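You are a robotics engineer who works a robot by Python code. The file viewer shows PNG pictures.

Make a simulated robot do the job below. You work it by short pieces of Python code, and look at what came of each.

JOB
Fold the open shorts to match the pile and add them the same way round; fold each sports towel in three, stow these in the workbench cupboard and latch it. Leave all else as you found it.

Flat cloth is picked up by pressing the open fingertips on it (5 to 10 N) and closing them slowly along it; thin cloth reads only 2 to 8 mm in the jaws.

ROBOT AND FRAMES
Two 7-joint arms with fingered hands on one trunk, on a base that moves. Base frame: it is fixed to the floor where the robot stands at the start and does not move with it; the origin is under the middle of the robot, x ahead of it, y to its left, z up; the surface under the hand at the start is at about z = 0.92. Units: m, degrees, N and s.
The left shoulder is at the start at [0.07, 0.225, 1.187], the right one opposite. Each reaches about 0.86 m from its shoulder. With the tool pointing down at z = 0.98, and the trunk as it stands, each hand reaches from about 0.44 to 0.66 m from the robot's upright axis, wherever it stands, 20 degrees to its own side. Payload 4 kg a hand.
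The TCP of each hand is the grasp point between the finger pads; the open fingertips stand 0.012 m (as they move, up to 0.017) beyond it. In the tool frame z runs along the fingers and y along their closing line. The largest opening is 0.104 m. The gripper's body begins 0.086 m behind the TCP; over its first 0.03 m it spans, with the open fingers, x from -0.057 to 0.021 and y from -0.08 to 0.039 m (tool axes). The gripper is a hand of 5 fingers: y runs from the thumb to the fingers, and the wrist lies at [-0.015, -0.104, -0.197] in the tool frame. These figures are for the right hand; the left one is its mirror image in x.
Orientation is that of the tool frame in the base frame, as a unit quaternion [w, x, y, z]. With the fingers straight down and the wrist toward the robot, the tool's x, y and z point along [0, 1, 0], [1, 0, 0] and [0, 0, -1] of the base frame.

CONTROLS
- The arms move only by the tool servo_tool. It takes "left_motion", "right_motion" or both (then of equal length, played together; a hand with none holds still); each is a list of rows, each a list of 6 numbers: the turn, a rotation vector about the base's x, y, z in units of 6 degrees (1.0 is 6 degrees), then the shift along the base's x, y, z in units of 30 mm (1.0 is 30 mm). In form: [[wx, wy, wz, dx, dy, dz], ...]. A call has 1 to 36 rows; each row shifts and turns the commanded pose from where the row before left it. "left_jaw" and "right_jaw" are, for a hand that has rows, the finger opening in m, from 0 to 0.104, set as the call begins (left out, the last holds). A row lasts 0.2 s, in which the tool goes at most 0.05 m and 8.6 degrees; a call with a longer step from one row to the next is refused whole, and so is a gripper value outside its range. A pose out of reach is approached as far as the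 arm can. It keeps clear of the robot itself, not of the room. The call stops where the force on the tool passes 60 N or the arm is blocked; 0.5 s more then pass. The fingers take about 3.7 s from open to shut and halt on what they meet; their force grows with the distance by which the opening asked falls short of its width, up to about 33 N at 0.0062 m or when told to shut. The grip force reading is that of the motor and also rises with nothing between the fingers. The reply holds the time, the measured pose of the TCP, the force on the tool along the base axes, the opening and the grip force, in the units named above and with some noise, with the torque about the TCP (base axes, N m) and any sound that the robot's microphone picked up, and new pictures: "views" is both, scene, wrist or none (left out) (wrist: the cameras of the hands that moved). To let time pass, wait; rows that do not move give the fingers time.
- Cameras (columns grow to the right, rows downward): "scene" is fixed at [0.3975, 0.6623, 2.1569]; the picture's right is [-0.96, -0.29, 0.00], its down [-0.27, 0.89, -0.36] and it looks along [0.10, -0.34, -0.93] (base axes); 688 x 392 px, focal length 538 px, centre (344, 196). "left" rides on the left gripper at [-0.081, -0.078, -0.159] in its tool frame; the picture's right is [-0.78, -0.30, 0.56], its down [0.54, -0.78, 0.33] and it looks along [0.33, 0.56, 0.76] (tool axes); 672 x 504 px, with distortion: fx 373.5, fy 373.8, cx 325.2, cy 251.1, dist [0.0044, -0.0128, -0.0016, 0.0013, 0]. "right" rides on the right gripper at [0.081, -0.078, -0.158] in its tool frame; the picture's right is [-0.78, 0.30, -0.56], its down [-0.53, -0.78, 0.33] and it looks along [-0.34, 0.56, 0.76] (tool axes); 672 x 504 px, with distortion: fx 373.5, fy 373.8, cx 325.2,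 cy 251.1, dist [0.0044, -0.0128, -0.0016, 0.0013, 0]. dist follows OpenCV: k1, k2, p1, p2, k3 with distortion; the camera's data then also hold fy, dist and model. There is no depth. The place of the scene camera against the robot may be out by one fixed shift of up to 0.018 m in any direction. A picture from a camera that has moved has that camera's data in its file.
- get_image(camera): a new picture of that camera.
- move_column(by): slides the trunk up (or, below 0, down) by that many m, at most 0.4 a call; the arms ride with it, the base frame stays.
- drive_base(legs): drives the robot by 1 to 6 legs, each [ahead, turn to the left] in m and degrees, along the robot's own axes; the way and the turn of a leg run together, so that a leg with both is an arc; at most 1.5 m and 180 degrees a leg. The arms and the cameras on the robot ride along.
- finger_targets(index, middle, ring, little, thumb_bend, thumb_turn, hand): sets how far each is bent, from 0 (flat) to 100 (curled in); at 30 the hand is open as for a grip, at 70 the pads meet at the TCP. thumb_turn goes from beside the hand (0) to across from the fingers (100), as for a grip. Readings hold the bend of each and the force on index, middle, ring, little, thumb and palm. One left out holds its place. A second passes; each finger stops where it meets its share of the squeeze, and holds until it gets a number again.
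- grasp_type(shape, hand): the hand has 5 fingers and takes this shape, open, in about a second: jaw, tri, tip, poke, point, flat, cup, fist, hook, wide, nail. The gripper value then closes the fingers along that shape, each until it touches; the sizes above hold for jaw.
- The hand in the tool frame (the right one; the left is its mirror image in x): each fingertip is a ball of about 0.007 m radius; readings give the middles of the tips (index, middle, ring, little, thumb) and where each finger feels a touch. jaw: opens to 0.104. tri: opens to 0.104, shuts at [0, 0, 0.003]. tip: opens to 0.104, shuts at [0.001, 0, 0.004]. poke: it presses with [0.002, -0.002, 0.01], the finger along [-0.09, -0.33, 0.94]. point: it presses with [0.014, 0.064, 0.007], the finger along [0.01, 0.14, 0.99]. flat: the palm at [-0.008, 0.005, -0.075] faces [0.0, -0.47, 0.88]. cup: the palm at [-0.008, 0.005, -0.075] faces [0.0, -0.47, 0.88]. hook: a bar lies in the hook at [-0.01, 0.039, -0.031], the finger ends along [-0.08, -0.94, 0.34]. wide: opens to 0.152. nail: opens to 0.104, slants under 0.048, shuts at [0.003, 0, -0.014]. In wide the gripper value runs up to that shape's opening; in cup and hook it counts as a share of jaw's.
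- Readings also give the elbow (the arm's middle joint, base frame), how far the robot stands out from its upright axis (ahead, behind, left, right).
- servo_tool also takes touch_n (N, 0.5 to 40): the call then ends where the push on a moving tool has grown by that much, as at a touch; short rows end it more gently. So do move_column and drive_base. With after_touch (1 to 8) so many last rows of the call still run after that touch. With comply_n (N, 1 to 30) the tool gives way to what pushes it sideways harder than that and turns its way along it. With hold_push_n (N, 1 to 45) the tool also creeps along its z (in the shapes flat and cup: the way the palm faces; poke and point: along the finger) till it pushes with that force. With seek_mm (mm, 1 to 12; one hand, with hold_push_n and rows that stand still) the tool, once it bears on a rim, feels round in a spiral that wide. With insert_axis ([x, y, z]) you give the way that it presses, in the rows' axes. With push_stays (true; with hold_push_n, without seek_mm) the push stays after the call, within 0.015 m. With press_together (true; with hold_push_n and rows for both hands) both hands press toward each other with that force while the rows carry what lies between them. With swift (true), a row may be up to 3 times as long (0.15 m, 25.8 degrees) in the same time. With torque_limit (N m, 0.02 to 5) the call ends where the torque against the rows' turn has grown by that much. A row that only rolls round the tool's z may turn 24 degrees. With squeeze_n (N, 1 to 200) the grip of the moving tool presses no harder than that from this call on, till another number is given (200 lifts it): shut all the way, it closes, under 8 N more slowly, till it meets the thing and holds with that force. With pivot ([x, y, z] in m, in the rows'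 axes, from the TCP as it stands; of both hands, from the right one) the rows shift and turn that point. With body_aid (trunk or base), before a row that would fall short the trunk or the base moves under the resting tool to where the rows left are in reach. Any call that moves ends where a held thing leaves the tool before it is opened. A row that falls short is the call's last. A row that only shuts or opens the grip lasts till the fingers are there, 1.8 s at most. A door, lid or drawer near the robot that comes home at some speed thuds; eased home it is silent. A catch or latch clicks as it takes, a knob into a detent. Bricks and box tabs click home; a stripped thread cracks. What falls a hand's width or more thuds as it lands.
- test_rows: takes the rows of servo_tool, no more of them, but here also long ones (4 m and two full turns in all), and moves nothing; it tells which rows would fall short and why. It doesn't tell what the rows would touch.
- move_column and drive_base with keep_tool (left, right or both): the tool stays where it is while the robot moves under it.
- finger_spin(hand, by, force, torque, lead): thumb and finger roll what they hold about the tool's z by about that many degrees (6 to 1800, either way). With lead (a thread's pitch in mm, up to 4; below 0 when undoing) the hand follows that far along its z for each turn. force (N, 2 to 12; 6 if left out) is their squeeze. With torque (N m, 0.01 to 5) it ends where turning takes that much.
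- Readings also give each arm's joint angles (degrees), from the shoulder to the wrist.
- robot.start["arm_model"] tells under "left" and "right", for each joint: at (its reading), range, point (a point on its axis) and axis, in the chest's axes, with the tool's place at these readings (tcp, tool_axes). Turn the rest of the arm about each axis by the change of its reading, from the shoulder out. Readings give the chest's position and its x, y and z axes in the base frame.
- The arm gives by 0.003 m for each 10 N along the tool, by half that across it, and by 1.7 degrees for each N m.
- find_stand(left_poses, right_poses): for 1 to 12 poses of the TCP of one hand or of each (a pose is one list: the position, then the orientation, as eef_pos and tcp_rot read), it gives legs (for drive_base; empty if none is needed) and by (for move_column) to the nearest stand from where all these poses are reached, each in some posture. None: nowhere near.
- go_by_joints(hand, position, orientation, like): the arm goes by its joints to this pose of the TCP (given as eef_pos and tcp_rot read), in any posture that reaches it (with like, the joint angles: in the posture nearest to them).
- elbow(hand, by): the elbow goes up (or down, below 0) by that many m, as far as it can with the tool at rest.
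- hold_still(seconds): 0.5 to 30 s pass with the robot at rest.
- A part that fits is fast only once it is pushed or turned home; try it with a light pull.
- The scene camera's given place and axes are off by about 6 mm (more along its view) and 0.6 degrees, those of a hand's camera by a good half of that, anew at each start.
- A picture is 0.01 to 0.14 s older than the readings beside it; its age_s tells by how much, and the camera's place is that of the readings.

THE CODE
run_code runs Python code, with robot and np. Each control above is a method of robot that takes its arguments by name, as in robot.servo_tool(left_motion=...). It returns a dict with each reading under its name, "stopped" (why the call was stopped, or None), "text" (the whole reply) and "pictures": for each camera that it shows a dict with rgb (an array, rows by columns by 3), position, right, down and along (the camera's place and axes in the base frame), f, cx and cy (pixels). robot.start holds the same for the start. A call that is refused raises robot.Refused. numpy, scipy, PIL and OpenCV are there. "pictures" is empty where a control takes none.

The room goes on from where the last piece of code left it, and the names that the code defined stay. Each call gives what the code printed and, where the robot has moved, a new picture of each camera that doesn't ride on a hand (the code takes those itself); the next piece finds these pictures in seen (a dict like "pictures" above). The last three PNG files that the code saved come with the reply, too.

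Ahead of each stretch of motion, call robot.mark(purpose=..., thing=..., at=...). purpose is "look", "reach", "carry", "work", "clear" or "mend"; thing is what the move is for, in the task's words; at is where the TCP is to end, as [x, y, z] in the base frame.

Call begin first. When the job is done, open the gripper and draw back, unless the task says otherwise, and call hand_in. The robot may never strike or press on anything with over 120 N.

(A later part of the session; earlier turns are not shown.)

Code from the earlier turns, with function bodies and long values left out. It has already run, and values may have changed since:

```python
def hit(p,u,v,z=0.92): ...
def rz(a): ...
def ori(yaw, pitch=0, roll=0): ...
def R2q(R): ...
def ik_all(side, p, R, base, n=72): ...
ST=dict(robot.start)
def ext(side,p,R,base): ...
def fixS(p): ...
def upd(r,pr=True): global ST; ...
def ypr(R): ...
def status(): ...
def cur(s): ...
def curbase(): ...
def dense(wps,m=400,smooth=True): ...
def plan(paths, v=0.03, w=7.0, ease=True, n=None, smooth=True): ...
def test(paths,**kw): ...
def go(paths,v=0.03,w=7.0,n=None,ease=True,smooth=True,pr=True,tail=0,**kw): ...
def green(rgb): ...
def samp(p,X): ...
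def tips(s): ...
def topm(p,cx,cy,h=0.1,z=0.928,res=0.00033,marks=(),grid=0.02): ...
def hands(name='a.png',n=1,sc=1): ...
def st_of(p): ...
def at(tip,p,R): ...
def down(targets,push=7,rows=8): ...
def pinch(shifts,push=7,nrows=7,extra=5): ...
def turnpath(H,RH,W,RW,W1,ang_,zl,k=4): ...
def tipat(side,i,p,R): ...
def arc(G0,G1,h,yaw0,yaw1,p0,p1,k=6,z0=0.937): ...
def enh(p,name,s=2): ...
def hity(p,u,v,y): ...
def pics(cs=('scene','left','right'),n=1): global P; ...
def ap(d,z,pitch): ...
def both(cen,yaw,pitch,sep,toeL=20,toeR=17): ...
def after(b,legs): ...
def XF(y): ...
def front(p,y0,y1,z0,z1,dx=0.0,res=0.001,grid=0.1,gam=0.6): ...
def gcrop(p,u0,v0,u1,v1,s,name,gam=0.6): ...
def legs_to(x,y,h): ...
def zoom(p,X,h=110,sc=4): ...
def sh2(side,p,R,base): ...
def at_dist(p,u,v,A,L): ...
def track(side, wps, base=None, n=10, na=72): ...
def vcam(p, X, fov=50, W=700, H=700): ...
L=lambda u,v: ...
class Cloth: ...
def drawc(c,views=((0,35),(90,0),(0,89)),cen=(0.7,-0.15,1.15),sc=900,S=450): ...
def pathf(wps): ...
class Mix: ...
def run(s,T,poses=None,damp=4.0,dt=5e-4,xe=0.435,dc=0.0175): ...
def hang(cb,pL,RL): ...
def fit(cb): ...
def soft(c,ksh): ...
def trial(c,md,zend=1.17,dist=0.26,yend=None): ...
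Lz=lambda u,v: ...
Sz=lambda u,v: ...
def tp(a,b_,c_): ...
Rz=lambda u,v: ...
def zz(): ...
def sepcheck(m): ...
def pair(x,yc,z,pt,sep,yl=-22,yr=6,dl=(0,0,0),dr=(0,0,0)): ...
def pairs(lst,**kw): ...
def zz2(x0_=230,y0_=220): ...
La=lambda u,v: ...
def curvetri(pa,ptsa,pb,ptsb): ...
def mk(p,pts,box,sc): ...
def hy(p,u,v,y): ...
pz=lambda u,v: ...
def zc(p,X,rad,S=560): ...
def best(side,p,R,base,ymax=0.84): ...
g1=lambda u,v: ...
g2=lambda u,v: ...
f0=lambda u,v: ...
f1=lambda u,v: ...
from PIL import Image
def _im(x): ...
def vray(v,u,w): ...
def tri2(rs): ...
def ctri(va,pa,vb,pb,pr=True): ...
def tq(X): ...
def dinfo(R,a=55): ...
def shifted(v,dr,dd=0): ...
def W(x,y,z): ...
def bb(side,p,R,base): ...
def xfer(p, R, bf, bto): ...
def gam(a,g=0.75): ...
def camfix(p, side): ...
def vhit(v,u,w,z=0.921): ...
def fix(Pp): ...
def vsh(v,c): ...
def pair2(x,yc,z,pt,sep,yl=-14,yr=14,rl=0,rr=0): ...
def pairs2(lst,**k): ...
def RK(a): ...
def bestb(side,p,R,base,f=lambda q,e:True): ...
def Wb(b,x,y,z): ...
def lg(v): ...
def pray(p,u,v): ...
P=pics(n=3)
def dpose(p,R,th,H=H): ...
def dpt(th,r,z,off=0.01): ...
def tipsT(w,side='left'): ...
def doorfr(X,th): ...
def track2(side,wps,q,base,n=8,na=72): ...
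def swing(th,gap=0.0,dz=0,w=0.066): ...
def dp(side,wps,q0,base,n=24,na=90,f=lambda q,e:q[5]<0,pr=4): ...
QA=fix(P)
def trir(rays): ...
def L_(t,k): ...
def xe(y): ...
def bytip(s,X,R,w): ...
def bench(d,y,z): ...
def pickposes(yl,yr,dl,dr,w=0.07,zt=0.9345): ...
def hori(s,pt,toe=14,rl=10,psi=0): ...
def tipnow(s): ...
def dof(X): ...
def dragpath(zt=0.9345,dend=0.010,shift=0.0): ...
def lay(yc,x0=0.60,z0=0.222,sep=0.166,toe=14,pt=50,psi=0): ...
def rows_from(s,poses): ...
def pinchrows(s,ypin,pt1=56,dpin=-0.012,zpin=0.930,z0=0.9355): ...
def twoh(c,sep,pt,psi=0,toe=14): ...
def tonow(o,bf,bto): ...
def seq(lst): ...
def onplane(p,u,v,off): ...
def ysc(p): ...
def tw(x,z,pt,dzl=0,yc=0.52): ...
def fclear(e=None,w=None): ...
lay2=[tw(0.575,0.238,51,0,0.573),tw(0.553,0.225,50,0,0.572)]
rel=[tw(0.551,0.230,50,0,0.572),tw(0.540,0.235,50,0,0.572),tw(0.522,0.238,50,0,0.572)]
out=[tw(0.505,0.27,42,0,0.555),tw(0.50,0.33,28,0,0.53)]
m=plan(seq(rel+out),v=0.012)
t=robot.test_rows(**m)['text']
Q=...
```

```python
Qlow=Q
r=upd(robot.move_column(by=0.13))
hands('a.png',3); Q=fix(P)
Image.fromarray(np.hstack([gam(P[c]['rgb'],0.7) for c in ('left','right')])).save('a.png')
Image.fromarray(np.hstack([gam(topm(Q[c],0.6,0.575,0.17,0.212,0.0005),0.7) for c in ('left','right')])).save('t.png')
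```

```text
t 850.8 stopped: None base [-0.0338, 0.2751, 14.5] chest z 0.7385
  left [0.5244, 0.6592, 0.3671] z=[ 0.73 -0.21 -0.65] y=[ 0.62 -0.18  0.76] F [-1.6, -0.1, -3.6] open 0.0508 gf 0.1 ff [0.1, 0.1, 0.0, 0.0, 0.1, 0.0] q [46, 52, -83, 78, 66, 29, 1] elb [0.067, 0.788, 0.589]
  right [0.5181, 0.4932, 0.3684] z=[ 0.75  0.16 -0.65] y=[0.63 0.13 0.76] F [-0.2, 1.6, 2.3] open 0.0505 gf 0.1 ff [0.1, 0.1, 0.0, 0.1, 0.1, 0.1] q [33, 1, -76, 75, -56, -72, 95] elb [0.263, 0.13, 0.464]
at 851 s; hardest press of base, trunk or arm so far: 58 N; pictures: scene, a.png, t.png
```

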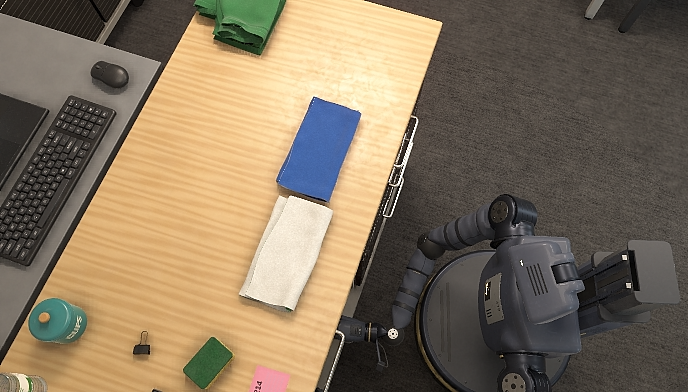

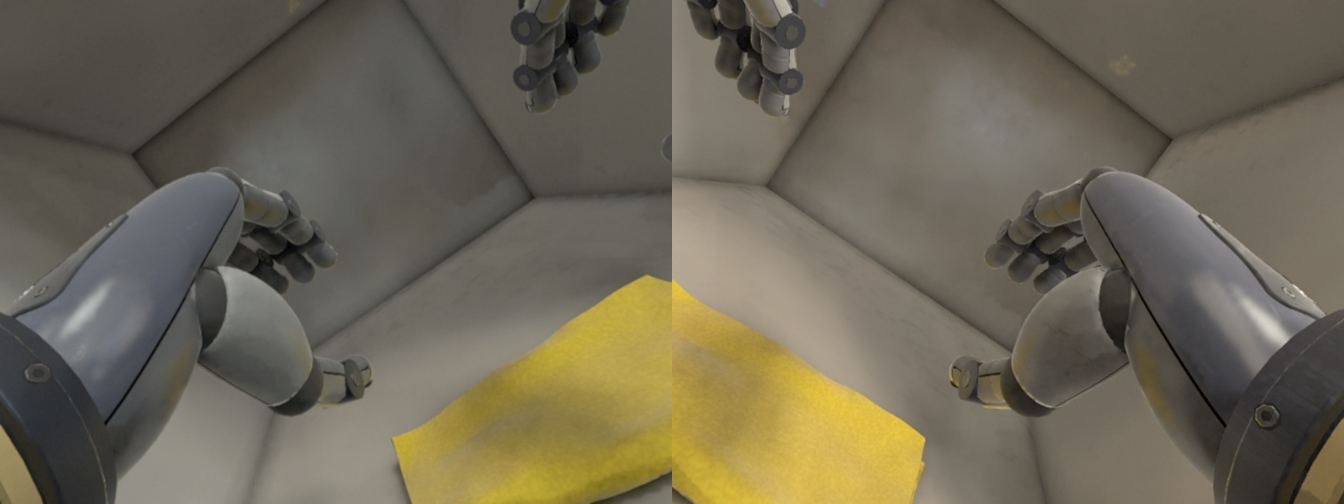

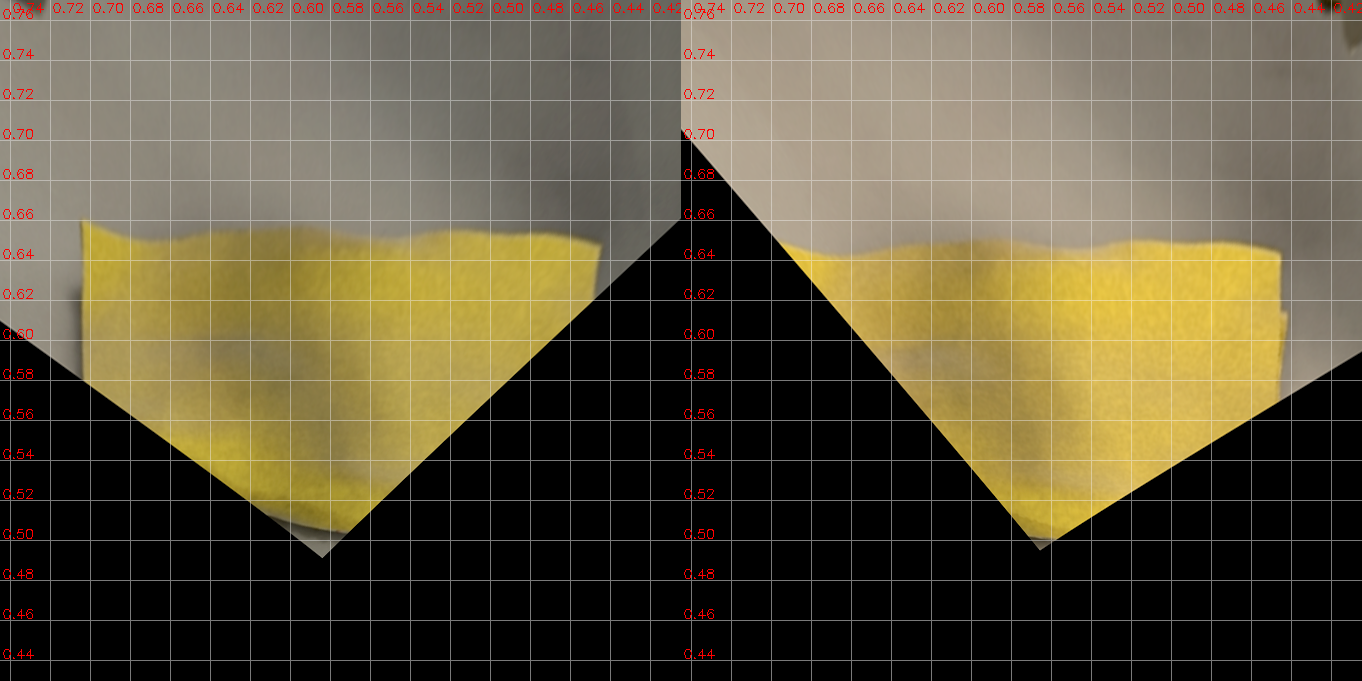

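```python
print('BR floor',trir([pray(Q['left'],535,197),pray(Qlow['left'],500,145),pray(Q['right'],358,418),pray(QA['left'],263,84)]))
print('BL floor',trir([pray(Q['right'],96,187),pray(Qlow['right'],133,135),pray(Q['left'],275,411)]))
print('BL top',trir([pray(Q['left'],133,155),pray(Qlow['left'],95,103),(np.array([0.16044,0.06846,0.64132]),np.array([0.757,0.648,0.085]))]))
for z in (0.198,0.204):
    print(z,'left wall',[hit(Q['left'],u,v,z).round(3).tolist() for u,v in ((265,440),(248,500))],[hit(Q['right'],0,174,z).round(3).tolist()],[hit(Qlow['left'],u,v,z).round(3).tolist() for u,v in ((200,400),(130,490))])
    print(z,'right wall',[hit(Q['left'],668,193,z).round(3).tolist()],[hit(Q['right'],u,v,z).round(3).tolist() for u,v in ((365,460),(372,500))],[hit(Qlow['right'],u,v,z).round(3).tolist() for u,v in ((450,380),(525,480))])
    print('near fold',[hit(Qlow['left'],u,v,z+0.002).round(3).tolist() for u,v in ((380,365),(460,325),(540,278),(660,205))],[hit(Qlow['right'],u,v,z+0.002).round(3).tolist() for u,v in ((0,190),(130,292),(240,375),(333,445))])
print('far corners',trir([pray(Q['left'],393,438),pray(Qlow['right'],80,139)]),trir([pray(Q['left'],648,276),pray(Q['right'],253,438),pray(Qlow['left'],565,145)]))
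```

```text
BR floor (array([1.035, 0.267, 0.195]), [0.0332, 0.0298, 0.095, 0.041])
BL floor (array([0.961, 0.84 , 0.213]), [0.0342, 0.0316, 0.0614])
BL top (array([1.111, 0.88 , 0.747]), [0.0004, 0.0025, 0.0021])
0.198 left wall [[0.86, 0.9, 0.198], [0.741, 0.901, 0.198]] [[0.88, 0.887, 0.198]] [[0.739, 0.869, 0.198], [0.607, 0.883, 0.198]]
0.198 right wall [[0.776, 0.295, 0.198]] [[0.746, 0.287, 0.198], [0.681, 0.292, 0.198]] [[0.819, 0.215, 0.198], [0.607, 0.242, 0.198]]
near fold [[0.526, 0.657, 0.2], [0.51, 0.613, 0.2], [0.503, 0.572, 0.2], [0.495, 0.517, 0.2]] [[0.518, 0.65, 0.2], [0.502, 0.571, 0.2], [0.491, 0.51, 0.2], [0.482, 0.46, 0.2]]
0.204 left wall [[0.845, 0.893, 0.204], [0.729, 0.893, 0.204]] [[0.864, 0.876, 0.204]] [[0.708, 0.852, 0.204], [0.587, 0.864, 0.204]]
0.204 right wall [[0.763, 0.305, 0.204]] [[0.734, 0.294, 0.204], [0.671, 0.299, 0.204]] [[0.782, 0.239, 0.204], [0.587, 0.264, 0.204]]
near fold [[0.511, 0.655, 0.206], [0.497, 0.614, 0.206], [0.49, 0.577, 0.206], [0.482, 0.526, 0.206]] [[0.504, 0.641, 0.206], [0.489, 0.568, 0.206], [0.478, 0.512, 0.206], [0.47, 0.465, 0.206]]
far corners (array([0.649, 0.701, 0.217]), [0.0007, 0.0007]) (array([0.642, 0.447, 0.214]), [0.0011, 0.0006, 0.0006])
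at 851 s; hardest press of base, trunk or arm so far: 58 N; pictures: none, as the robot has not moved
```

```python
b=curbase(); bT=(b[0],b[1],-9,0.63)
RP=ori(12,18,-12)
Rr=ori(14.5+8,50,0)
pR=Wb(b,0.39,-0.09,b[3]-0.21)
lh=xfer(np.array([0.60,0.47,0.385]),RP,bT,b); print(lh[0],pR)
paths={'right':[(np.array([0.43,0.455,0.42]),ori(14,50,0)),(np.array([0.375,0.39,0.48]),ori(18,50,0)),(pR,Rr)],
       'left':[(np.array([0.524,0.66,0.375]),ori(-10,46,-2)),(np.array([0.51,0.68,0.385]),ori(10,35,-6)),lh]}
m=plan(paths,v=0.028,w=6); t=robot.test_rows(**m)['text']; print(len(m['left_motion']),t[:200])
for s in paths: dp(s,[cur(s)]+paths[s],ST[s+'_joint angles'],b,f=lambda q,e:True,n=16,pr=4)
for X in ((0.565,0.575,0.215),(0.66,0.68,0.215),(0.75,0.735,0.215),(0.75,0.44,0.215)):
    r=ik_all('left',np.array(X),RP,bT); print(X,round(ext('left',np.array(X),RP,bT),3),len(r) and (round(max(x[0] for x in r)),round(max(x[2][1] for x in r),3)))
```

```text
[0.46971648 0.70656217 0.385     ] [0.36631178 0.28561491 0.5285    ]
15 right hand would fall short: row 14, 15 (row 14: joint 4 at its end (1 is at the shoulder); short by 0.015 m and 1.0 degrees; the last pose is in reach with the trunk moved by 0.05 m; with body_aid th
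no ik at [0.37 0.31 0.52]
    ([0.52, 0.66, 0.37], 60, [30, 50, -58, 84, 67, 15, -9], [0.04, 0.78, 0.55])
    ([0.52, 0.67, 0.38], 48, [8, 25, -10, 93, 42, -19, -11], [0.0, 0.66, 0.44])
    ([0.5, 0.69, 0.38], 35, [7, 12, 1, 101, 12, -40, 9], [0.02, 0.59, 0.42])
    ([0.47, 0.71, 0.38], 25, [10, 2, 8, 106, -4, -60, 20], [0.05, 0.54, 0.42])
(0.565, 0.575, 0.215) 0.434 (42, np.float64(0.769))
(0.66, 0.68, 0.215) 0.541 (70, np.float64(0.753))
(0.75, 0.735, 0.215) 0.634 (22, np.float64(0.664))
(0.75, 0.44, 0.215) 0.579 (56, np.float64(0.606))
at 851 s; hardest press of base, trunk or arm so far: 58 N; pictures: scene
```

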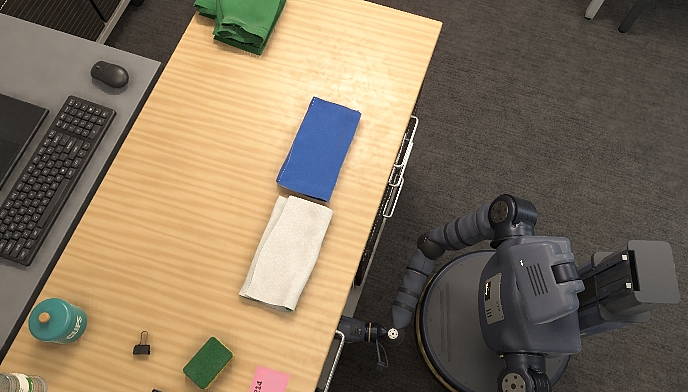

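```python
bT=(b[0],b[1],-11,0.625)
Rr=ori(14.5+5,52,0); pR=Wb(b,0.41,-0.05,b[3]-0.245)
lh=xfer(np.array([0.58,0.47,0.385]),RP,bT,b); print(lh[0],pR,xfer(pR,Rr,b,bT)[0],ext('right',pR,Rr,b))
paths={'right':[(np.array([0.44,0.465,0.41]),ori(14,50,0)),(np.array([0.39,0.41,0.455]),ori(17,51,0)),(pR,Rr)],
       'left':[(np.array([0.524,0.66,0.375]),ori(-10,46,-2)),(np.array([0.50,0.68,0.385]),ori(10,35,-6)),lh]}
m=plan(paths,v=0.028,w=6); t=robot.test_rows(**m)['text']; print(len(m['left_motion']),t[:200])
dp('right',[cur('right')]+paths['right'],ST['right_joint angles'],b,f=lambda q,e:True,n=16,pr=4)
Pp,Rq=dense([cur('right')]+paths['right'])
for i in (100,200,300,399):
    r=ik_all('right',Pp[i],Rq[i].as_matrix(),b); print(Pp[i].round(2),max(r,key=lambda x:x[2][0])[2].round(3))
Pp,Rq=dense([cur('left')]+paths['left'])
for i in (100,200,300,399):
    r=ik_all('left',Pp[i],Rq[i].as_matrix(),b); print(Pp[i].round(2),max(r,key=lambda x:x[2][1])[2].round(3))
```

```text
[0.43630023 0.71526158 0.385     ] [0.37565953 0.32934842 0.4935    ] [0.3591267  0.14778695 0.4935    ] 0.27790978721191983
15 every row is in reach
left fingertips at the last pose, as now bent (base frame): [[0.464, 0.731, 0.393], [0.454, 0.744, 0.389], [0.443, 0.757, 0.39], [0.432, 0.77, 0.399], [0.414, 0.695, 0.373]]
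righ
    ([0.46, 0.47, 0.4], 29, [28, 6, -77, 93, -58, -78, 86], [0.25, 0.1, 0.45])
    ([0.41, 0.44, 0.43], 31, [25, 12, -80, 108, -59, -84, 80], [0.24, 0.06, 0.44])
    ([0.38, 0.39, 0.47], 22, [24, 21, -82, 122, -60, -86, 76], [0.24, 0.01, 0.45])
    ([0.38, 0.33, 0.49], 8, [21, 33, -81, 136, -60, -84, 75], [0.24, -0.06, 0.47])
[0.46 0.47 0.4 ] [0.379 0.194 0.629]
[0.41 0.44 0.43] [0.385 0.155 0.612]
[0.38 0.39 0.47] [0.368 0.07  0.56 ]
[0.38 0.33 0.49] [0.374 0.009 0.581]
[0.52 0.66 0.37] [0.098 0.801 0.636]
[0.52 0.67 0.38] [0.092 0.808 0.649]
[0.49 0.69 0.38] [0.085 0.815 0.666]
[0.44 0.72 0.38] [0.07  0.824 0.688]
at 851 s; hardest press of base, trunk or arm so far: 58 N; pictures: scene
```

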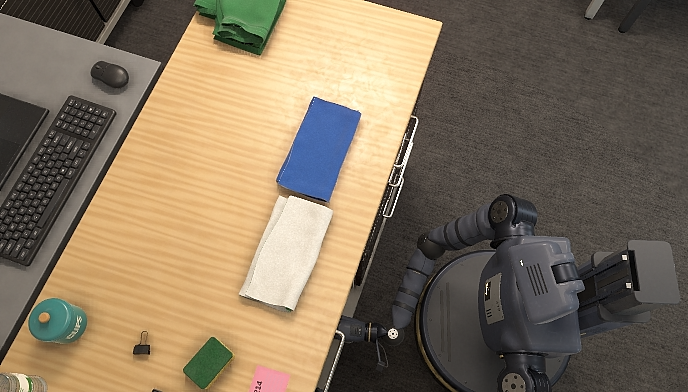

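```python
robot.mark(purpose='clear',thing='cupboard',at=pR.round(3).tolist())
r=go({'right':paths['right']},v=0.028,w=6,right_jaw=0.036)
if not r['stopped']:
    robot.mark(purpose='reach',thing='yellow sports towel',at=[0.56,0.572,0.217])
    r=upd(robot.drive_base(legs=[[0,-11-curbase()[2]]],keep_tool='left'))
b=curbase()
lp=[(np.array([0.56,0.57,0.35]),RP)]
m=plan({'left':lp},v=0.028,w=7); t=robot.test_rows(**m)['text']; print(len(m['left_motion']),t[:200])
Pp,Rq=dense([cur('left')]+lp)
for i in (100,200,300,399):
    r=ik_all('left',Pp[i],Rq[i].as_matrix(),b); print(Pp[i].round(2),max(r,key=lambda x:x[2][1])[2].round(3))
```

```text
t 853.7 stopped: None base [-0.0338, 0.2751, 14.5] chest z 0.7382
  left [0.5245, 0.6592, 0.3677] z=[ 0.73 -0.21 -0.65] y=[ 0.62 -0.19  0.76] F [-1.1, -0.5, -3.7] open 0.0508 gf 0.1 ff [0.1, 0.0, 0.0, 0.0, 0.1, 0.0] q [46, 53, -83, 78, 66, 29, 1] elb [0.067, 0.788, 0.589]
  right [0.3752, 0.329, 0.494] z=[ 0.74  0.26 -0.62] y=[0.58 0.2  0.79] F [4.9, -0.4, 0.1] open 0.0366 gf 0.0 ff [0.1, 0.0, 0.1, 0.0, 0.0, 0.0] q [22, 32, -81, 136, -60, -85, 75] elb [0.235, -0.055, 0.47]
t 861.3 stopped: None base [-0.0329, 0.2707, -10.7] chest z 0.7391
  left [0.521, 0.6643, 0.3675] z=[ 0.73 -0.21 -0.65] y=[ 0.62 -0.18  0.76] F [0.0, -0.8, -2.9] open 0.0508 gf 0.0 ff [0.0, 0.0, 0.0, 0.1, 0.1, 0.2] q [20, 82, -78, 91, 88, 55, -7] elb [0.161, 0.794, 0.679]
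  right [0.3611, 0.1504, 0.4945] z=[ 0.78 -0.08 -0.62] y=[ 0.62 -0.06  0.79] F [0.3, -0.9, -0.9] open 0.0366 gf 0.0 ff [0.0, 0.0, 0.0, 0.0, 0.0, 0.0] q [22, 32, -81, 136, -60, -85, 75] elb [0.073, -0.139, 0.472]
8 every row is in reach
left fingertips at the last pose, as now bent (base frame): [[0.592, 0.572, 0.357], [0.589, 0.588, 0.354], [0.584, 0.605, 0.354], [0.58, 0.621, 0.363], [0.531, 0.561, 0.337]]
[0.53 0.64 0.36] [0.142 0.795 0.666]
[0.54 0.62 0.36] [0.155 0.791 0.664]
[0.55 0.59 0.35] [0.176 0.784 0.659]
[0.56 0.57 0.35] [0.203 0.773 0.654]
at 861 s; hardest press of base, trunk or arm so far: 58 N; pictures: scene
```

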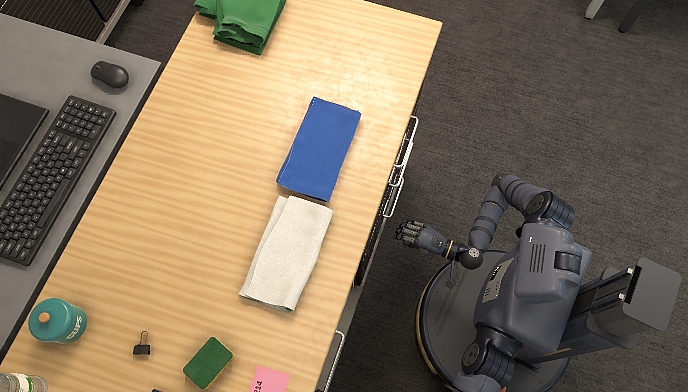

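```python
r=go({'left':lp},v=0.028,w=7,left_jaw=0.0)
hands('a.png',3); Q=fix(P)
Image.fromarray(np.hstack([gam(P[c]['rgb'],0.7) for c in ('left','right')])).save('a.png')
Image.fromarray(gam(topm(Q['left'],0.6,0.575,0.17,0.212,0.0004),0.7)).save('t.png')
print(tips('left'))
```

```text
t 866.1 stopped: None base [-0.0329, 0.2707, -10.6] chest z 0.7387
  left [0.5605, 0.5696, 0.3496] z=[ 0.34 -0.13 -0.93] y=[0.92 0.26 0.3 ] F [-0.6, 2.0, -0.7] open 0.0 gf 3.1 ff [0.1, 0.1, 0.0, 0.0, 0.0, 0.1] q [-2, 13, 19, 107, 14, -53, 14] elb [0.095, 0.556, 0.418]
  right [0.3612, 0.1506, 0.4945] z=[ 0.78 -0.08 -0.62] y=[ 0.62 -0.06  0.79] F [2.9, -1.8, -0.2] open 0.0366 gf 0.0 ff [0.1, 0.1, 0.1, 0.0, 0.1, 0.0] q [22, 32, -81, 136, -60, -85, 75] elb [0.073, -0.139, 0.472]
[[0.5665 0.5645 0.3476]
 [0.563  0.5806 0.3458]
 [0.5594 0.5972 0.3441]
 [0.5538 0.613  0.3538]
 [0.5582 0.569  0.3471]]
at 866 s; hardest press of base, trunk or arm so far: 58 N; pictures: scene, a.png, t.png
```

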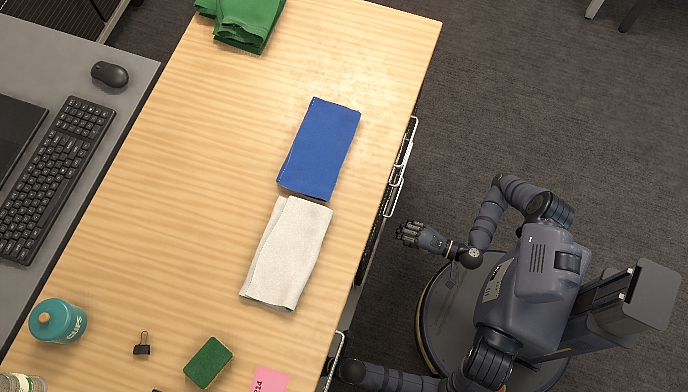

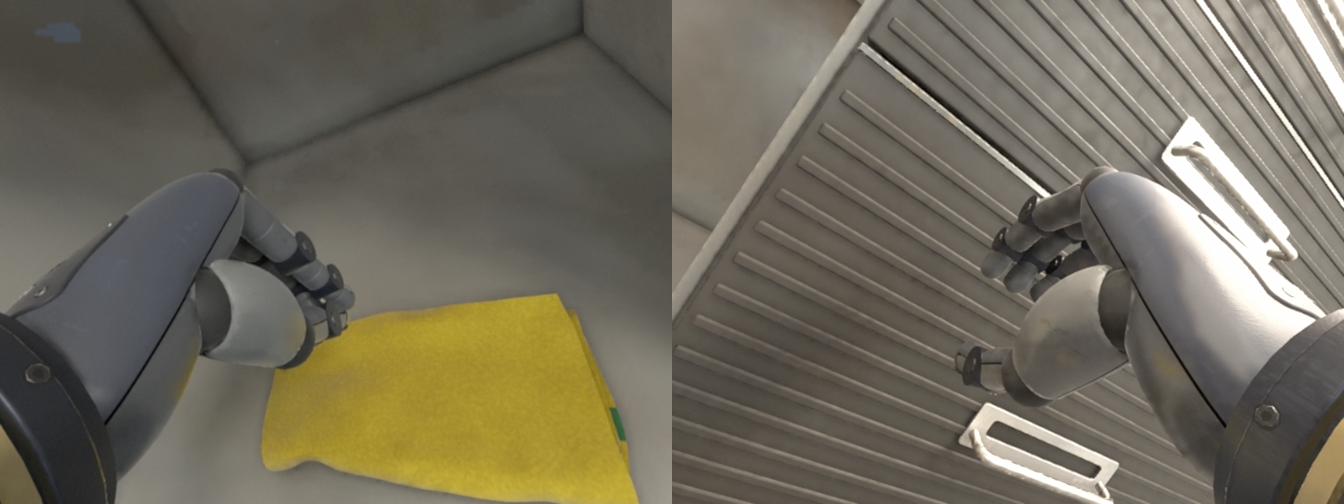

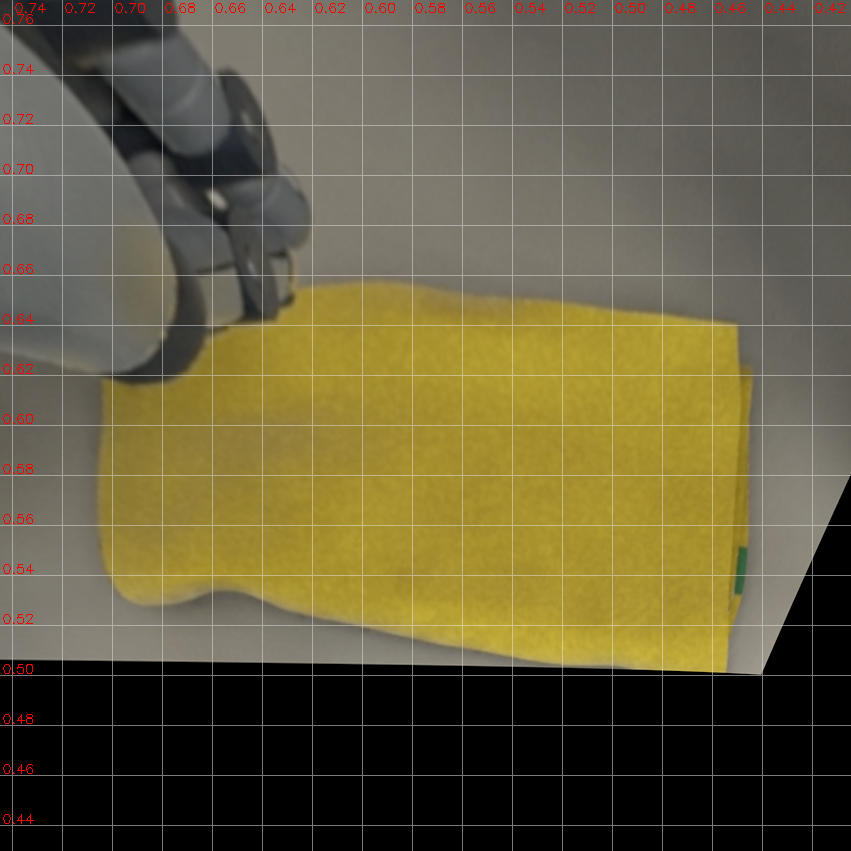

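```python
r=upd(robot.elbow(hand='left',by=0.09),False); print(ST['left_elbow'])
r=upd(robot.move_column(by=-0.115))
p=cur('left')[0]
sl=[(np.array([0.568,0.575,0.2165]),RP),(np.array([0.62,0.64,0.2165]),RP),(np.array([0.69,0.715,0.2165]),RP),(np.array([0.745,0.735,0.2165]),RP)]
m=plan({'left':sl},v=0.02); t=robot.test_rows(**m)['text']; print(len(m['left_motion']),t[:200])
x=dp('left',[cur('left')]+sl,ST['left_joint angles'],curbase(),f=lambda q,e:True,n=16,pr=4)
```

```text
[0.114, 0.717, 0.512]
t 869.5 stopped: None base [-0.0329, 0.2707, -10.6] chest z 0.6239
  left [0.5605, 0.5696, 0.2352] z=[ 0.34 -0.13 -0.93] y=[0.92 0.26 0.3 ] F [-1.0, 0.1, -0.6] open 0.0 gf 3.1 ff [0.0, 0.1, 0.1, 0.1, 0.0, 0.0] q [-6, 47, -8, 107, 7, -46, 63] elb [0.115, 0.718, 0.398]
  right [0.3615, 0.1509, 0.3804] z=[ 0.78 -0.08 -0.62] y=[ 0.62 -0.06  0.79] F [1.7, -1.1, 2.7] open 0.0366 gf 0.0 ff [0.0, 0.0, 0.1, 0.1, 0.1, 0.0] q [22, 32, -81, 136, -60, -85, 75] elb [0.074, -0.139, 0.357]
16 every row is in reach
left fingertips at the last pose, as now bent (base frame): [[0.751, 0.729, 0.215], [0.748, 0.746, 0.213], [0.743, 0.763, 0.211], [0.738, 0.778, 0.221], [0.741, 0.734, 0.213]]
    ([0.57, 0.57, 0.22], 41, [-7, 35, 1, 103, 10, -44, 46], [0.1, 0.67, 0.35])
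    ([0.62, 0.64, 0.22], 54, [3, 31, 11, 88, 25, -42, 20], [0.14, 0.64, 0.34])
    ([0.69, 0.71, 0.22], 55, [21, 32, 15, 61, 39, -38, -6], [0.23, 0.63, 0.37])
    ([0.74, 0.73, 0.22], 31, [41, 32, 16, 33, 44, -33, -26], [0.3, 0.62, 0.43])
at 869 s; hardest press of base, trunk or arm so far: 58 N; pictures: scene
```

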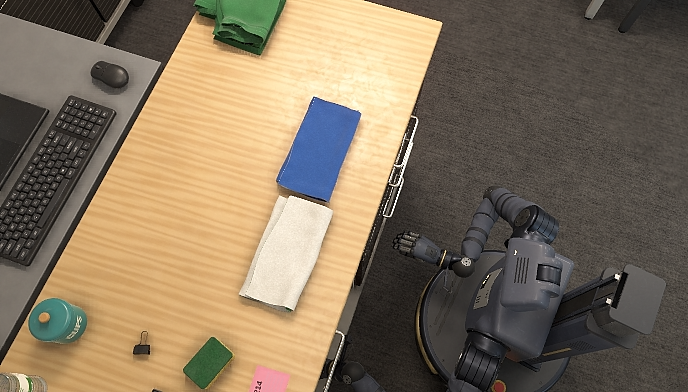

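```python
robot.mark(purpose='carry',thing='yellow sports towel',at=[0.745,0.725,0.217])
F0=np.array(ST['left_contact_force'])
r=go({'left':[(np.array([0.567,0.566,0.224]),RP)]},n=3,ease=False)
r=upd(robot.servo_tool(left_motion=[[0,0,0,0,0,-0.0015/0.03]]*12,touch_n=5))
print(tips('left')[:,2])
```

```text
t 870.5 stopped: None base [-0.0329, 0.2707, -10.6] chest z 0.6239
  left [0.5674, 0.5663, 0.2235] z=[ 0.34 -0.13 -0.93] y=[0.92 0.26 0.3 ] F [-1.9, 1.5, 0.7] open 0.0 gf 31.1 ff [0.1, 0.0, 0.1, 0.0, 0.0, 0.1] q [-5, 46, -9, 105, 6, -44, 62] elb [0.119, 0.71, 0.39]
  right [0.3614, 0.1509, 0.3799] z=[ 0.78 -0.08 -0.62] y=[ 0.62 -0.06  0.79] F [1.7, -1.2, 2.8] open 0.0366 gf 0.0 ff [0.1, 0.0, 0.0, 0.0, 0.0, 0.1] q [22, 32, -81, 136, -60, -85, 75] elb [0.073, -0.139, 0.3571]
t 873.7 stopped: stopped in row 12 (left hand): the force on the tool changed by as much as was asked; the commanded pose now lies on the row's line, as far along as the tool got base [-0.0329, 0.2707, -10.6] chest z 0.6239
  left [0.5676, 0.5661, 0.2101] z=[ 0.34 -0.13 -0.93] y=[0.92 0.26 0.3 ] F [-1.9, 2.9, 1.9] open 0.0 gf 32.9 ff [0.1, 0.1, 0.0, 0.0, 0.0, 0.0] q [-5, 44, -10, 103, 4, -43, 62] elb [0.118, 0.703, 0.384]
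  right [0.3613, 0.1508, 0.3798] z=[ 0.78 -0.08 -0.62] y=[ 0.62 -0.06  0.79] F [1.6, -1.1, 2.8] open 0.0366 gf 0.1 ff [0.1, 0.1, 0.1, 0.1, 0.0, 0.0] q [22, 32, -81, 136, -60, -85, 75] elb [0.073, -0.139, 0.3571]
[0.2084 0.205  0.2053 0.2137 0.2136]
at 874 s; hardest press of base, trunk or arm so far: 58 N; pictures: scene
```

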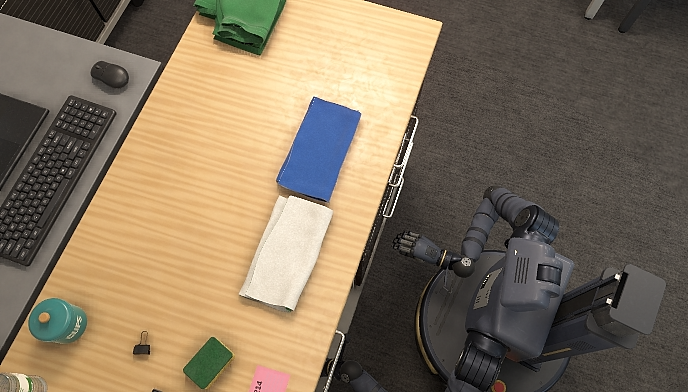

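```python
zs=0.2088
r=go({'left':[(np.array([0.569,0.568,zs]),RP),(np.array([0.605,0.61,zs]),RP)]},v=0.011)
pics(('left',),2); Q=fix(P)
Image.fromarray(np.hstack([gam(P['left']['rgb'],0.7),gam(topm(Q['left'],0.62,0.6,0.168,0.208,0.000666),0.7)[:504,:504]])).save('a.png')
```

```text
t 878.1 stopped: None base [-0.0329, 0.2707, -10.6] chest z 0.624
  left [0.6048, 0.609, 0.2092] z=[ 0.34 -0.13 -0.93] y=[0.92 0.26 0.3 ] F [-3.2, -0.9, 3.7] open 0.0 gf 32.7 ff [0.1, 0.0, 0.0, 0.1, 0.0, 0.1] q [2, 48, -12, 92, 13, -36, 58] elb [0.145, 0.714, 0.401]
  right [0.3613, 0.1508, 0.3799] z=[ 0.78 -0.08 -0.62] y=[ 0.62 -0.06  0.79] F [1.7, -1.2, 2.8] open 0.0366 gf 0.0 ff [0.1, 0.1, 0.0, 0.0, 0.0, 0.1] q [22, 32, -81, 136, -60, -85, 75] elb [0.073, -0.139, 0.3571]
at 880 s; hardest press of base, trunk or arm so far: 58 N; pictures: scene, a.png
```

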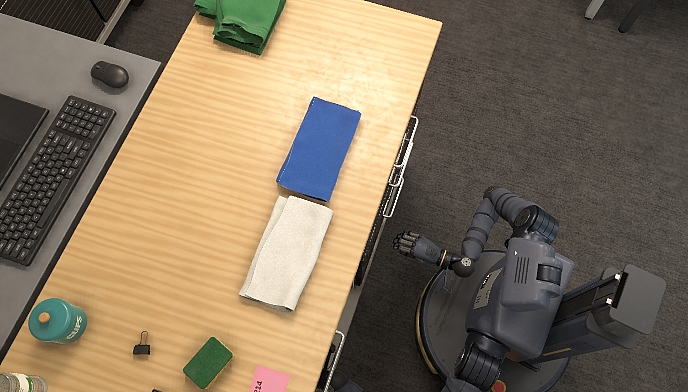

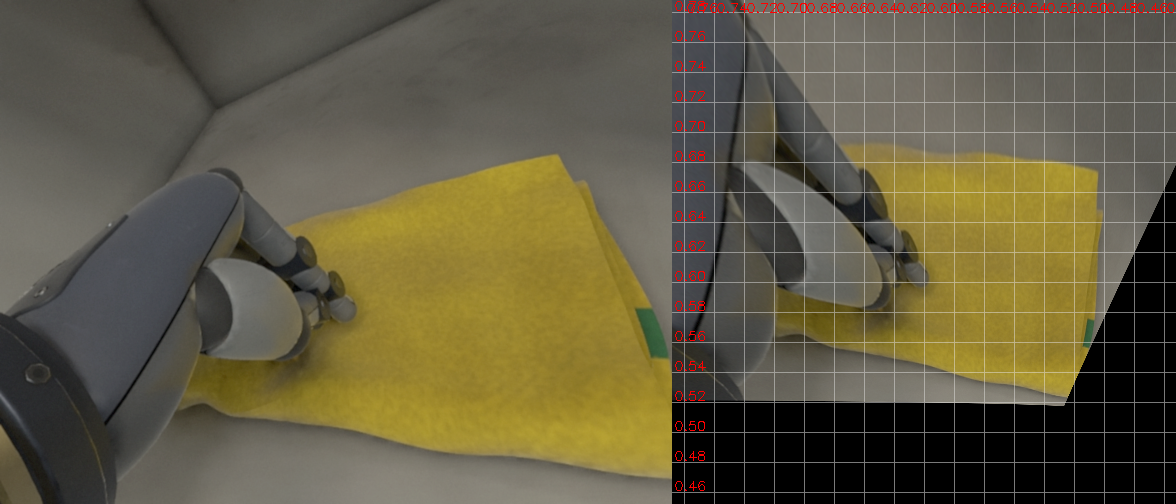

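```python
RP2=rz(5)@RP
sl=[(np.array([0.68,0.69,zs]),rz(2.5)@RP),(np.array([0.756,0.728,zs]),RP2)]
m=plan({'left':sl},v=0.014); t=robot.test_rows(**m)['text']; print(len(m['left_motion']),t[:200],ext('left',*sl[-1],curbase()))
if 'every row' in t:
    r=go({'left':sl},v=0.014)
    pics(('left',),2); Q=fix(P)
    Image.fromarray(np.hstack([gam(P['left']['rgb'],0.7),gam(topm(Q['left'],0.77,0.72,0.168,0.208,0.000666),0.7)[:504,:504]])).save('a.png')
```

```text
17 every row is in reach
left fingertips at the last pose, as now bent (base frame): [[0.756, 0.722, 0.206], [0.756, 0.743, 0.202], [0.746, 0.753, 0.201], [0.741, 0.77, 0.21], [0.761, 0.735, 0.211]] 0.6276272965079276
t 885.7 stopped: None base [-0.033, 0.2707, -10.6] chest z 0.6239
  left [0.7557, 0.729, 0.2089] z=[ 0.35 -0.1  -0.93] y=[0.89 0.34 0.3 ] F [-2.9, 0.8, 2.9] open 0.0 gf 32.7 ff [0.0, 0.0, 0.0, 0.0, 0.0, 0.0] q [47, 42, -38, 29, 67, -17, 5] elb [0.306, 0.652, 0.461]
  right [0.3612, 0.1508, 0.3799] z=[ 0.78 -0.08 -0.62] y=[ 0.62 -0.06  0.79] F [1.7, -1.2, 2.8] open 0.0366 gf 0.1 ff [0.1, 0.0, 0.0, 0.1, 0.1, 0.1] q [22, 32, -81, 136, -60, -85, 75] elb [0.073, -0.139, 0.3571]
at 887 s; hardest press of base, trunk or arm so far: 58 N; pictures: scene, a.png
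```

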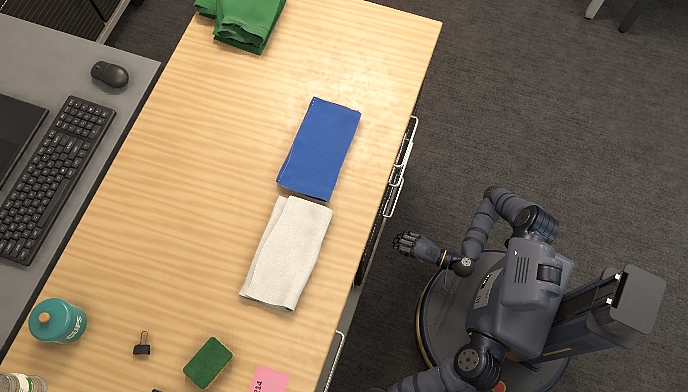

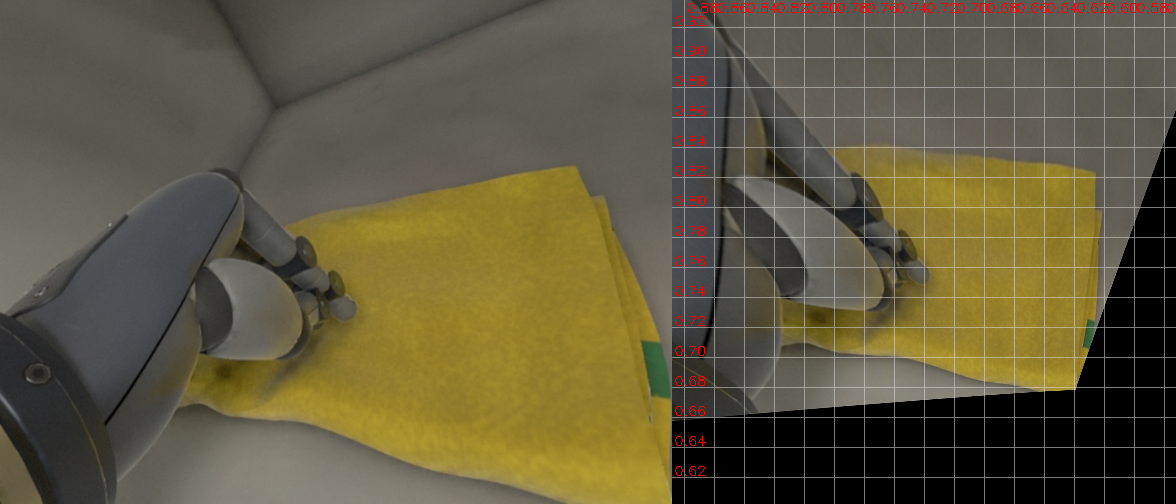

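```python
robot.mark(purpose='clear',thing='yellow sports towel',at=[0.365,0.42,0.46])
r=upd(robot.move_column(by=0.25))
pics(('left',),3); Q=fix(P)
Image.fromarray(np.hstack([gam(P['left']['rgb'],0.7),gam(topm(Q['left'],0.77,0.72,0.168,0.208,0.000666),0.7)[:504,:504]])).save('a.png')
b=curbase()
lp=[(np.array([0.56,0.57,0.465]),ori(5,22,-8)),(np.array([0.365,0.42,0.46]),ori(-8,25,-8))]
m=plan({'left':lp},v=0.035,w=7); t=robot.test_rows(**m)['text']; print(len(m['left_motion']),t[:200])
Pp,Rq=dense([cur('left')]+lp)
for i in (100,200,300,399):
    r=ik_all('left',Pp[i],Rq[i].as_matrix(),b); print(Pp[i].round(2),round(ext('left',Pp[i],Rq[i].as_matrix(),b),3),max(r,key=lambda x:x[2][1])[2].round(3))
```

```text
t 891.5 stopped: None base [-0.0329, 0.2707, -10.6] chest z 0.874
  left [0.7558, 0.7279, 0.4556] z=[ 0.35 -0.1  -0.93] y=[0.89 0.34 0.3 ] F [-0.5, 3.3, -1.4] open 0.0 gf 2.7 ff [0.0, 0.0, 0.0, 0.0, 0.0, 0.0] q [47, 42, -40, 29, 69, -16, 5] elb [0.307, 0.651, 0.712]
  right [0.3617, 0.1511, 0.6285] z=[ 0.78 -0.08 -0.62] y=[ 0.62 -0.06  0.79] F [2.1, -0.8, 0.2] open 0.0366 gf 0.1 ff [0.0, 0.1, 0.0, 0.0, 0.0, 0.0] q [22, 32, -81, 135, -60, -85, 75] elb [0.073, -0.139, 0.607]
17 every row is in reach
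left fingertips at the last pose, as now bent (base frame): [[0.367, 0.408, 0.461], [0.371, 0.431, 0.458], [0.372, 0.447, 0.459], [0.371, 0.464, 0.469], [0.368, 0.422, 0.465]]
[0.66 0.65 0.46] 0.52 [0.24  0.748 0.771]
[0.56 0.57 0.46] 0.424 [0.201 0.77  0.777]
[0.46 0.49 0.46] 0.35 [0.172 0.774 0.757]
[0.36 0.42 0.46] 0.306 [0.137 0.76  0.709]
at 891 s; hardest press of base, trunk or arm so far: 58 N; pictures: scene, a.png
```

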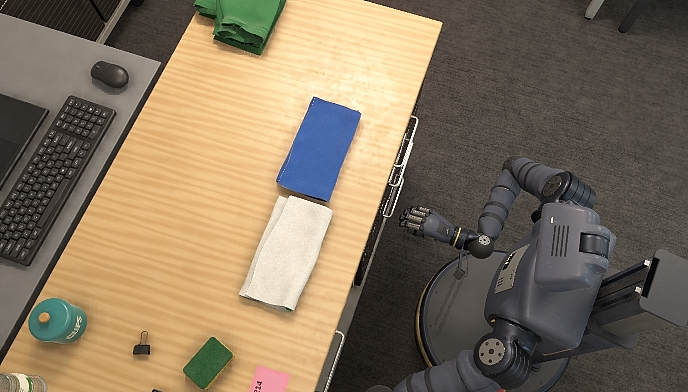

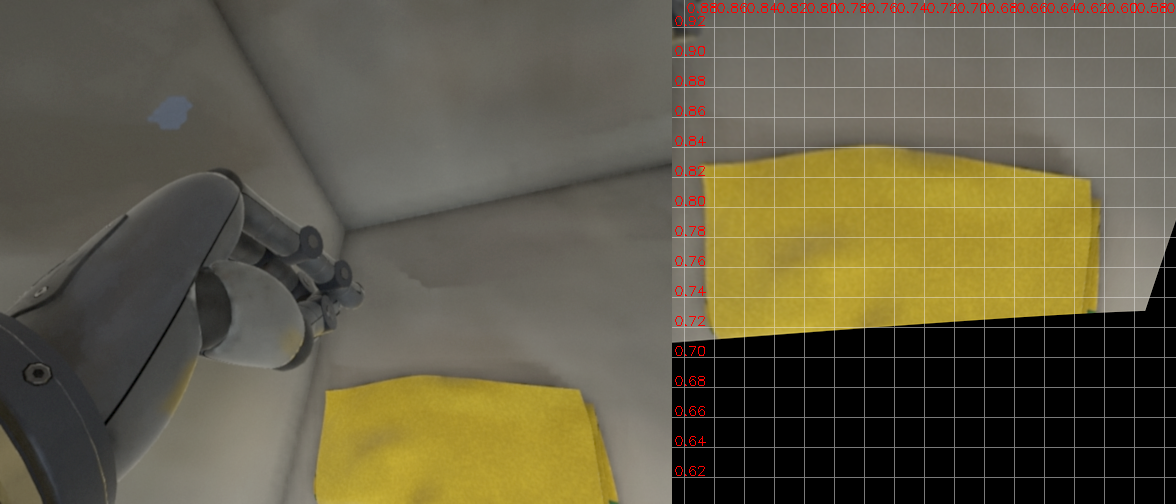

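```python
r=go({'left':lp},v=0.035,w=7,left_jaw=0.07)
pics(('left',),2); Q=fix(P); Q1=Q
Image.fromarray(np.hstack([gam(P['left']['rgb'],0.7),gam(topm(Q['left'],0.72,0.6,0.33,0.205,0.00131),0.7)[:504,:504]])).save('a.png')
print(tips('left')[:,0].max())
if not r['stopped'] and tips('left')[:,0].max()<0.415:
    robot.mark(purpose='reach',thing='blue sports towel',at=[0.57,0.2,0.94])
    r=upd(robot.move_column(by=0.4))
pics(('scene',),3); Q=fix(P)
Image.fromarray(topm(Q['scene'],0.6,0.12,0.2,0.935,0.0005)).save('t.png')
```

```text
t 895.3 stopped: None base [-0.0329, 0.2706, -10.6] chest z 0.8741
  left [0.3651, 0.4204, 0.4618] z=[ 0.4  -0.18 -0.9 ] y=[ 0.91 -0.06  0.41] F [1.0, 1.5, -2.0] open 0.0709 gf 0.1 ff [0.0, 0.1, 0.0, 0.1, 0.1, 0.0] q [-36, 33, -15, 131, -31, -37, 65] elb [-0.039, 0.679, 0.636]
  right [0.3615, 0.1512, 0.6294] z=[ 0.78 -0.08 -0.62] y=[ 0.62 -0.06  0.79] F [1.7, -1.3, 0.4] open 0.0366 gf 0.1 ff [0.1, 0.1, 0.0, 0.0, 0.1, 0.1] q [22, 32, -81, 135, -60, -85, 75] elb [0.073, -0.139, 0.607]
0.4078
t 900.5 stopped: None base [-0.0329, 0.2706, -10.6] chest z 1.2747
  left [0.3653, 0.4206, 0.8606] z=[ 0.4  -0.18 -0.9 ] y=[ 0.9  -0.07  0.42] F [0.0, 1.5, -4.0] open 0.0709 gf 0.1 ff [0.1, 0.0, 0.1, 0.0, 0.0, 0.1] q [-36, 33, -15, 130, -33, -36, 66] elb [-0.039, 0.68, 1.037]
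  right [0.3618, 0.1509, 1.0289] z=[ 0.78 -0.08 -0.62] y=[ 0.62 -0.06  0.79] F [1.4, 0.7, 1.2] open 0.0366 gf 0.1 ff [0.1, 0.0, 0.1, 0.0, 0.0, 0.0] q [22, 32, -81, 135, -60, -85, 75] elb [0.073, -0.139, 1.008]
at 901 s; hardest press of base, trunk or arm so far: 58 N; pictures: scene, a.png, t.png
```

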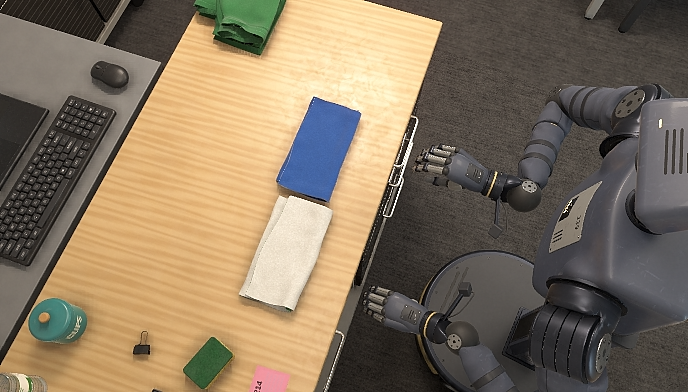

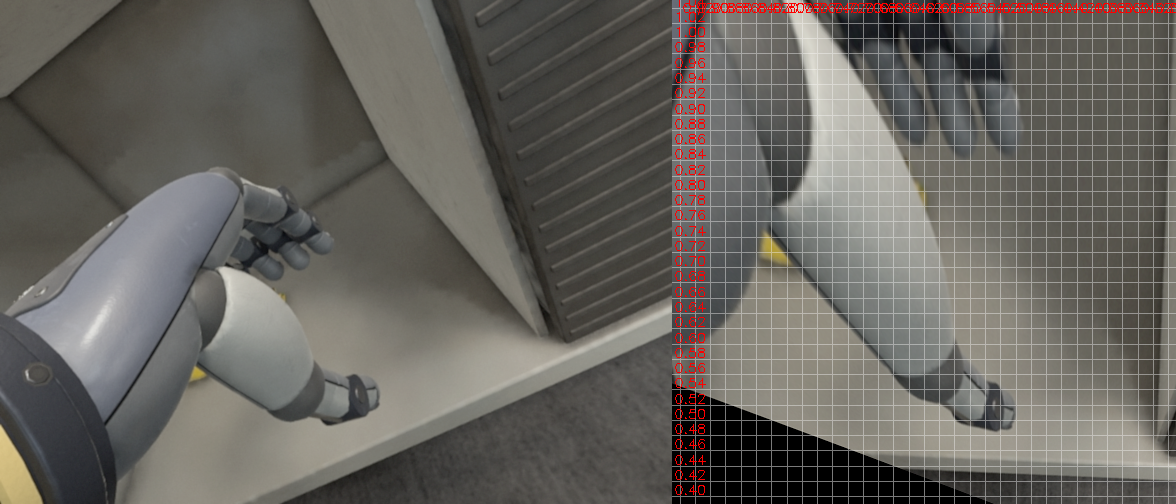

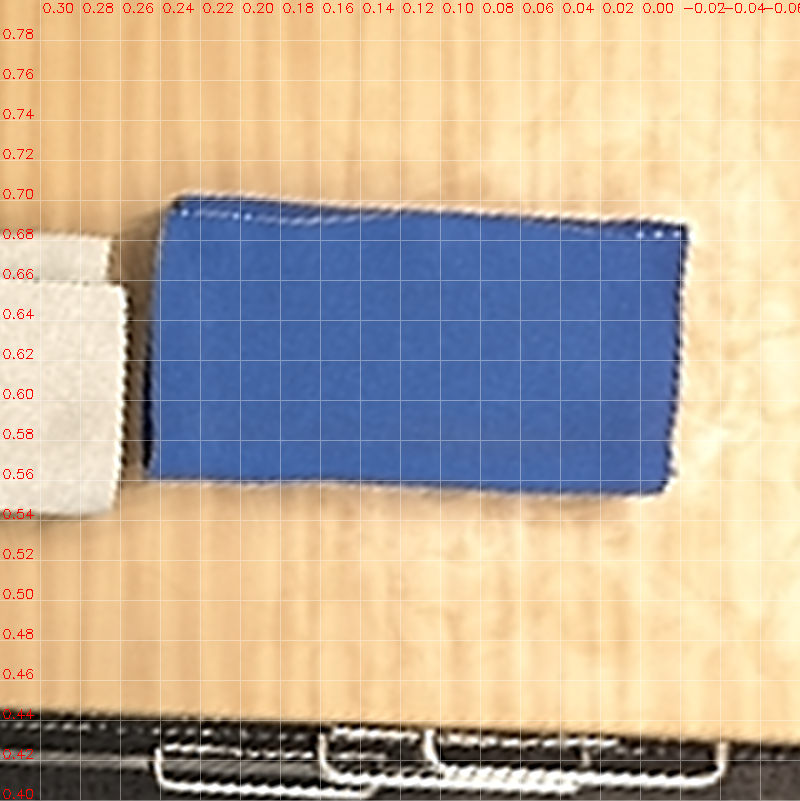

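```python
PB=pickposes(0.207,0.037,0.560-xe(0.207)+0.056,0.554-xe(0.037)+0.056,zt=0.9335)
up_=lambda o,dz,dx=0:(o[0]+[dx,0,dz],o[1])
paths={'left':[(np.array([0.365,0.39,0.99]),ori(-10,20,-8)),(np.array([0.48,0.27,1.02]),ori(-14,8,-10)),up_(PB['left']['press'],0.05,-0.005)],
       'right':[(np.array([0.41,0.10,1.035]),ori(0,38,3)),(np.array([0.50,0.045,1.025]),ori(8,14,8)),up_(PB['right']['press'],0.05,-0.005)]}
m=plan(paths,v=0.03,w=6); t=robot.test_rows(**m)['text']; print(len(m['left_motion']),t[:200]); sepcheck(m)
for s in paths: dp(s,[cur(s)]+paths[s],ST[s+'_joint angles'],curbase(),f=lambda q,e:True,n=16,pr=4)
if 'every row' in t:
    r=go(paths,v=0.03,w=6,left_jaw=0.07,right_jaw=0.07)
    hands('a.png',2); Q=fix(P)
    mk_=np.vstack([PB[s]['press'][0]+tipsT(0.07,s)@PB[s]['press'][1].T for s in PB])
    Image.fromarray(np.hstack([topm(Q[c],0.6,0.115,0.17,0.937,0.0005,marks=mk_) for c in ('left','right')])).save('t.png')
```

```text
17 left hand would fall short: row 4, 5, 6 (row 4: joint 4 at its end (1 is at the shoulder); short by 0.014 m and 1.0 degrees; another posture of the arm reaches the last pose; with body_aid the robot l
[0.315 0.31  0.304 0.3   0.297 0.297 0.289 0.277 0.265 0.252 0.239 0.225
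 0.211 0.197 0.184 0.175 0.171]
no ik at [0.37 0.41 0.95]
    ([0.39, 0.11, 1.03], 4, [25, 40, -68, 140, -33, -77, 72], [0.08, -0.18, 1.04])
    ([0.45, 0.07, 1.03], 13, [38, 48, -56, 131, 9, -65, 63], [0.1, -0.22, 1.1])
    ([0.52, 0.04, 1.02], 35, [53, 45, -57, 109, 44, -59, 42], [0.15, -0.22, 1.13])
    ([0.56, 0.03, 0.99], 55, [60, 37, -61, 88, 60, -60, 25], [0.2, -0.19, 1.15])
at 901 s; hardest press of base, trunk or arm so far: 58 N; pictures: scene
```

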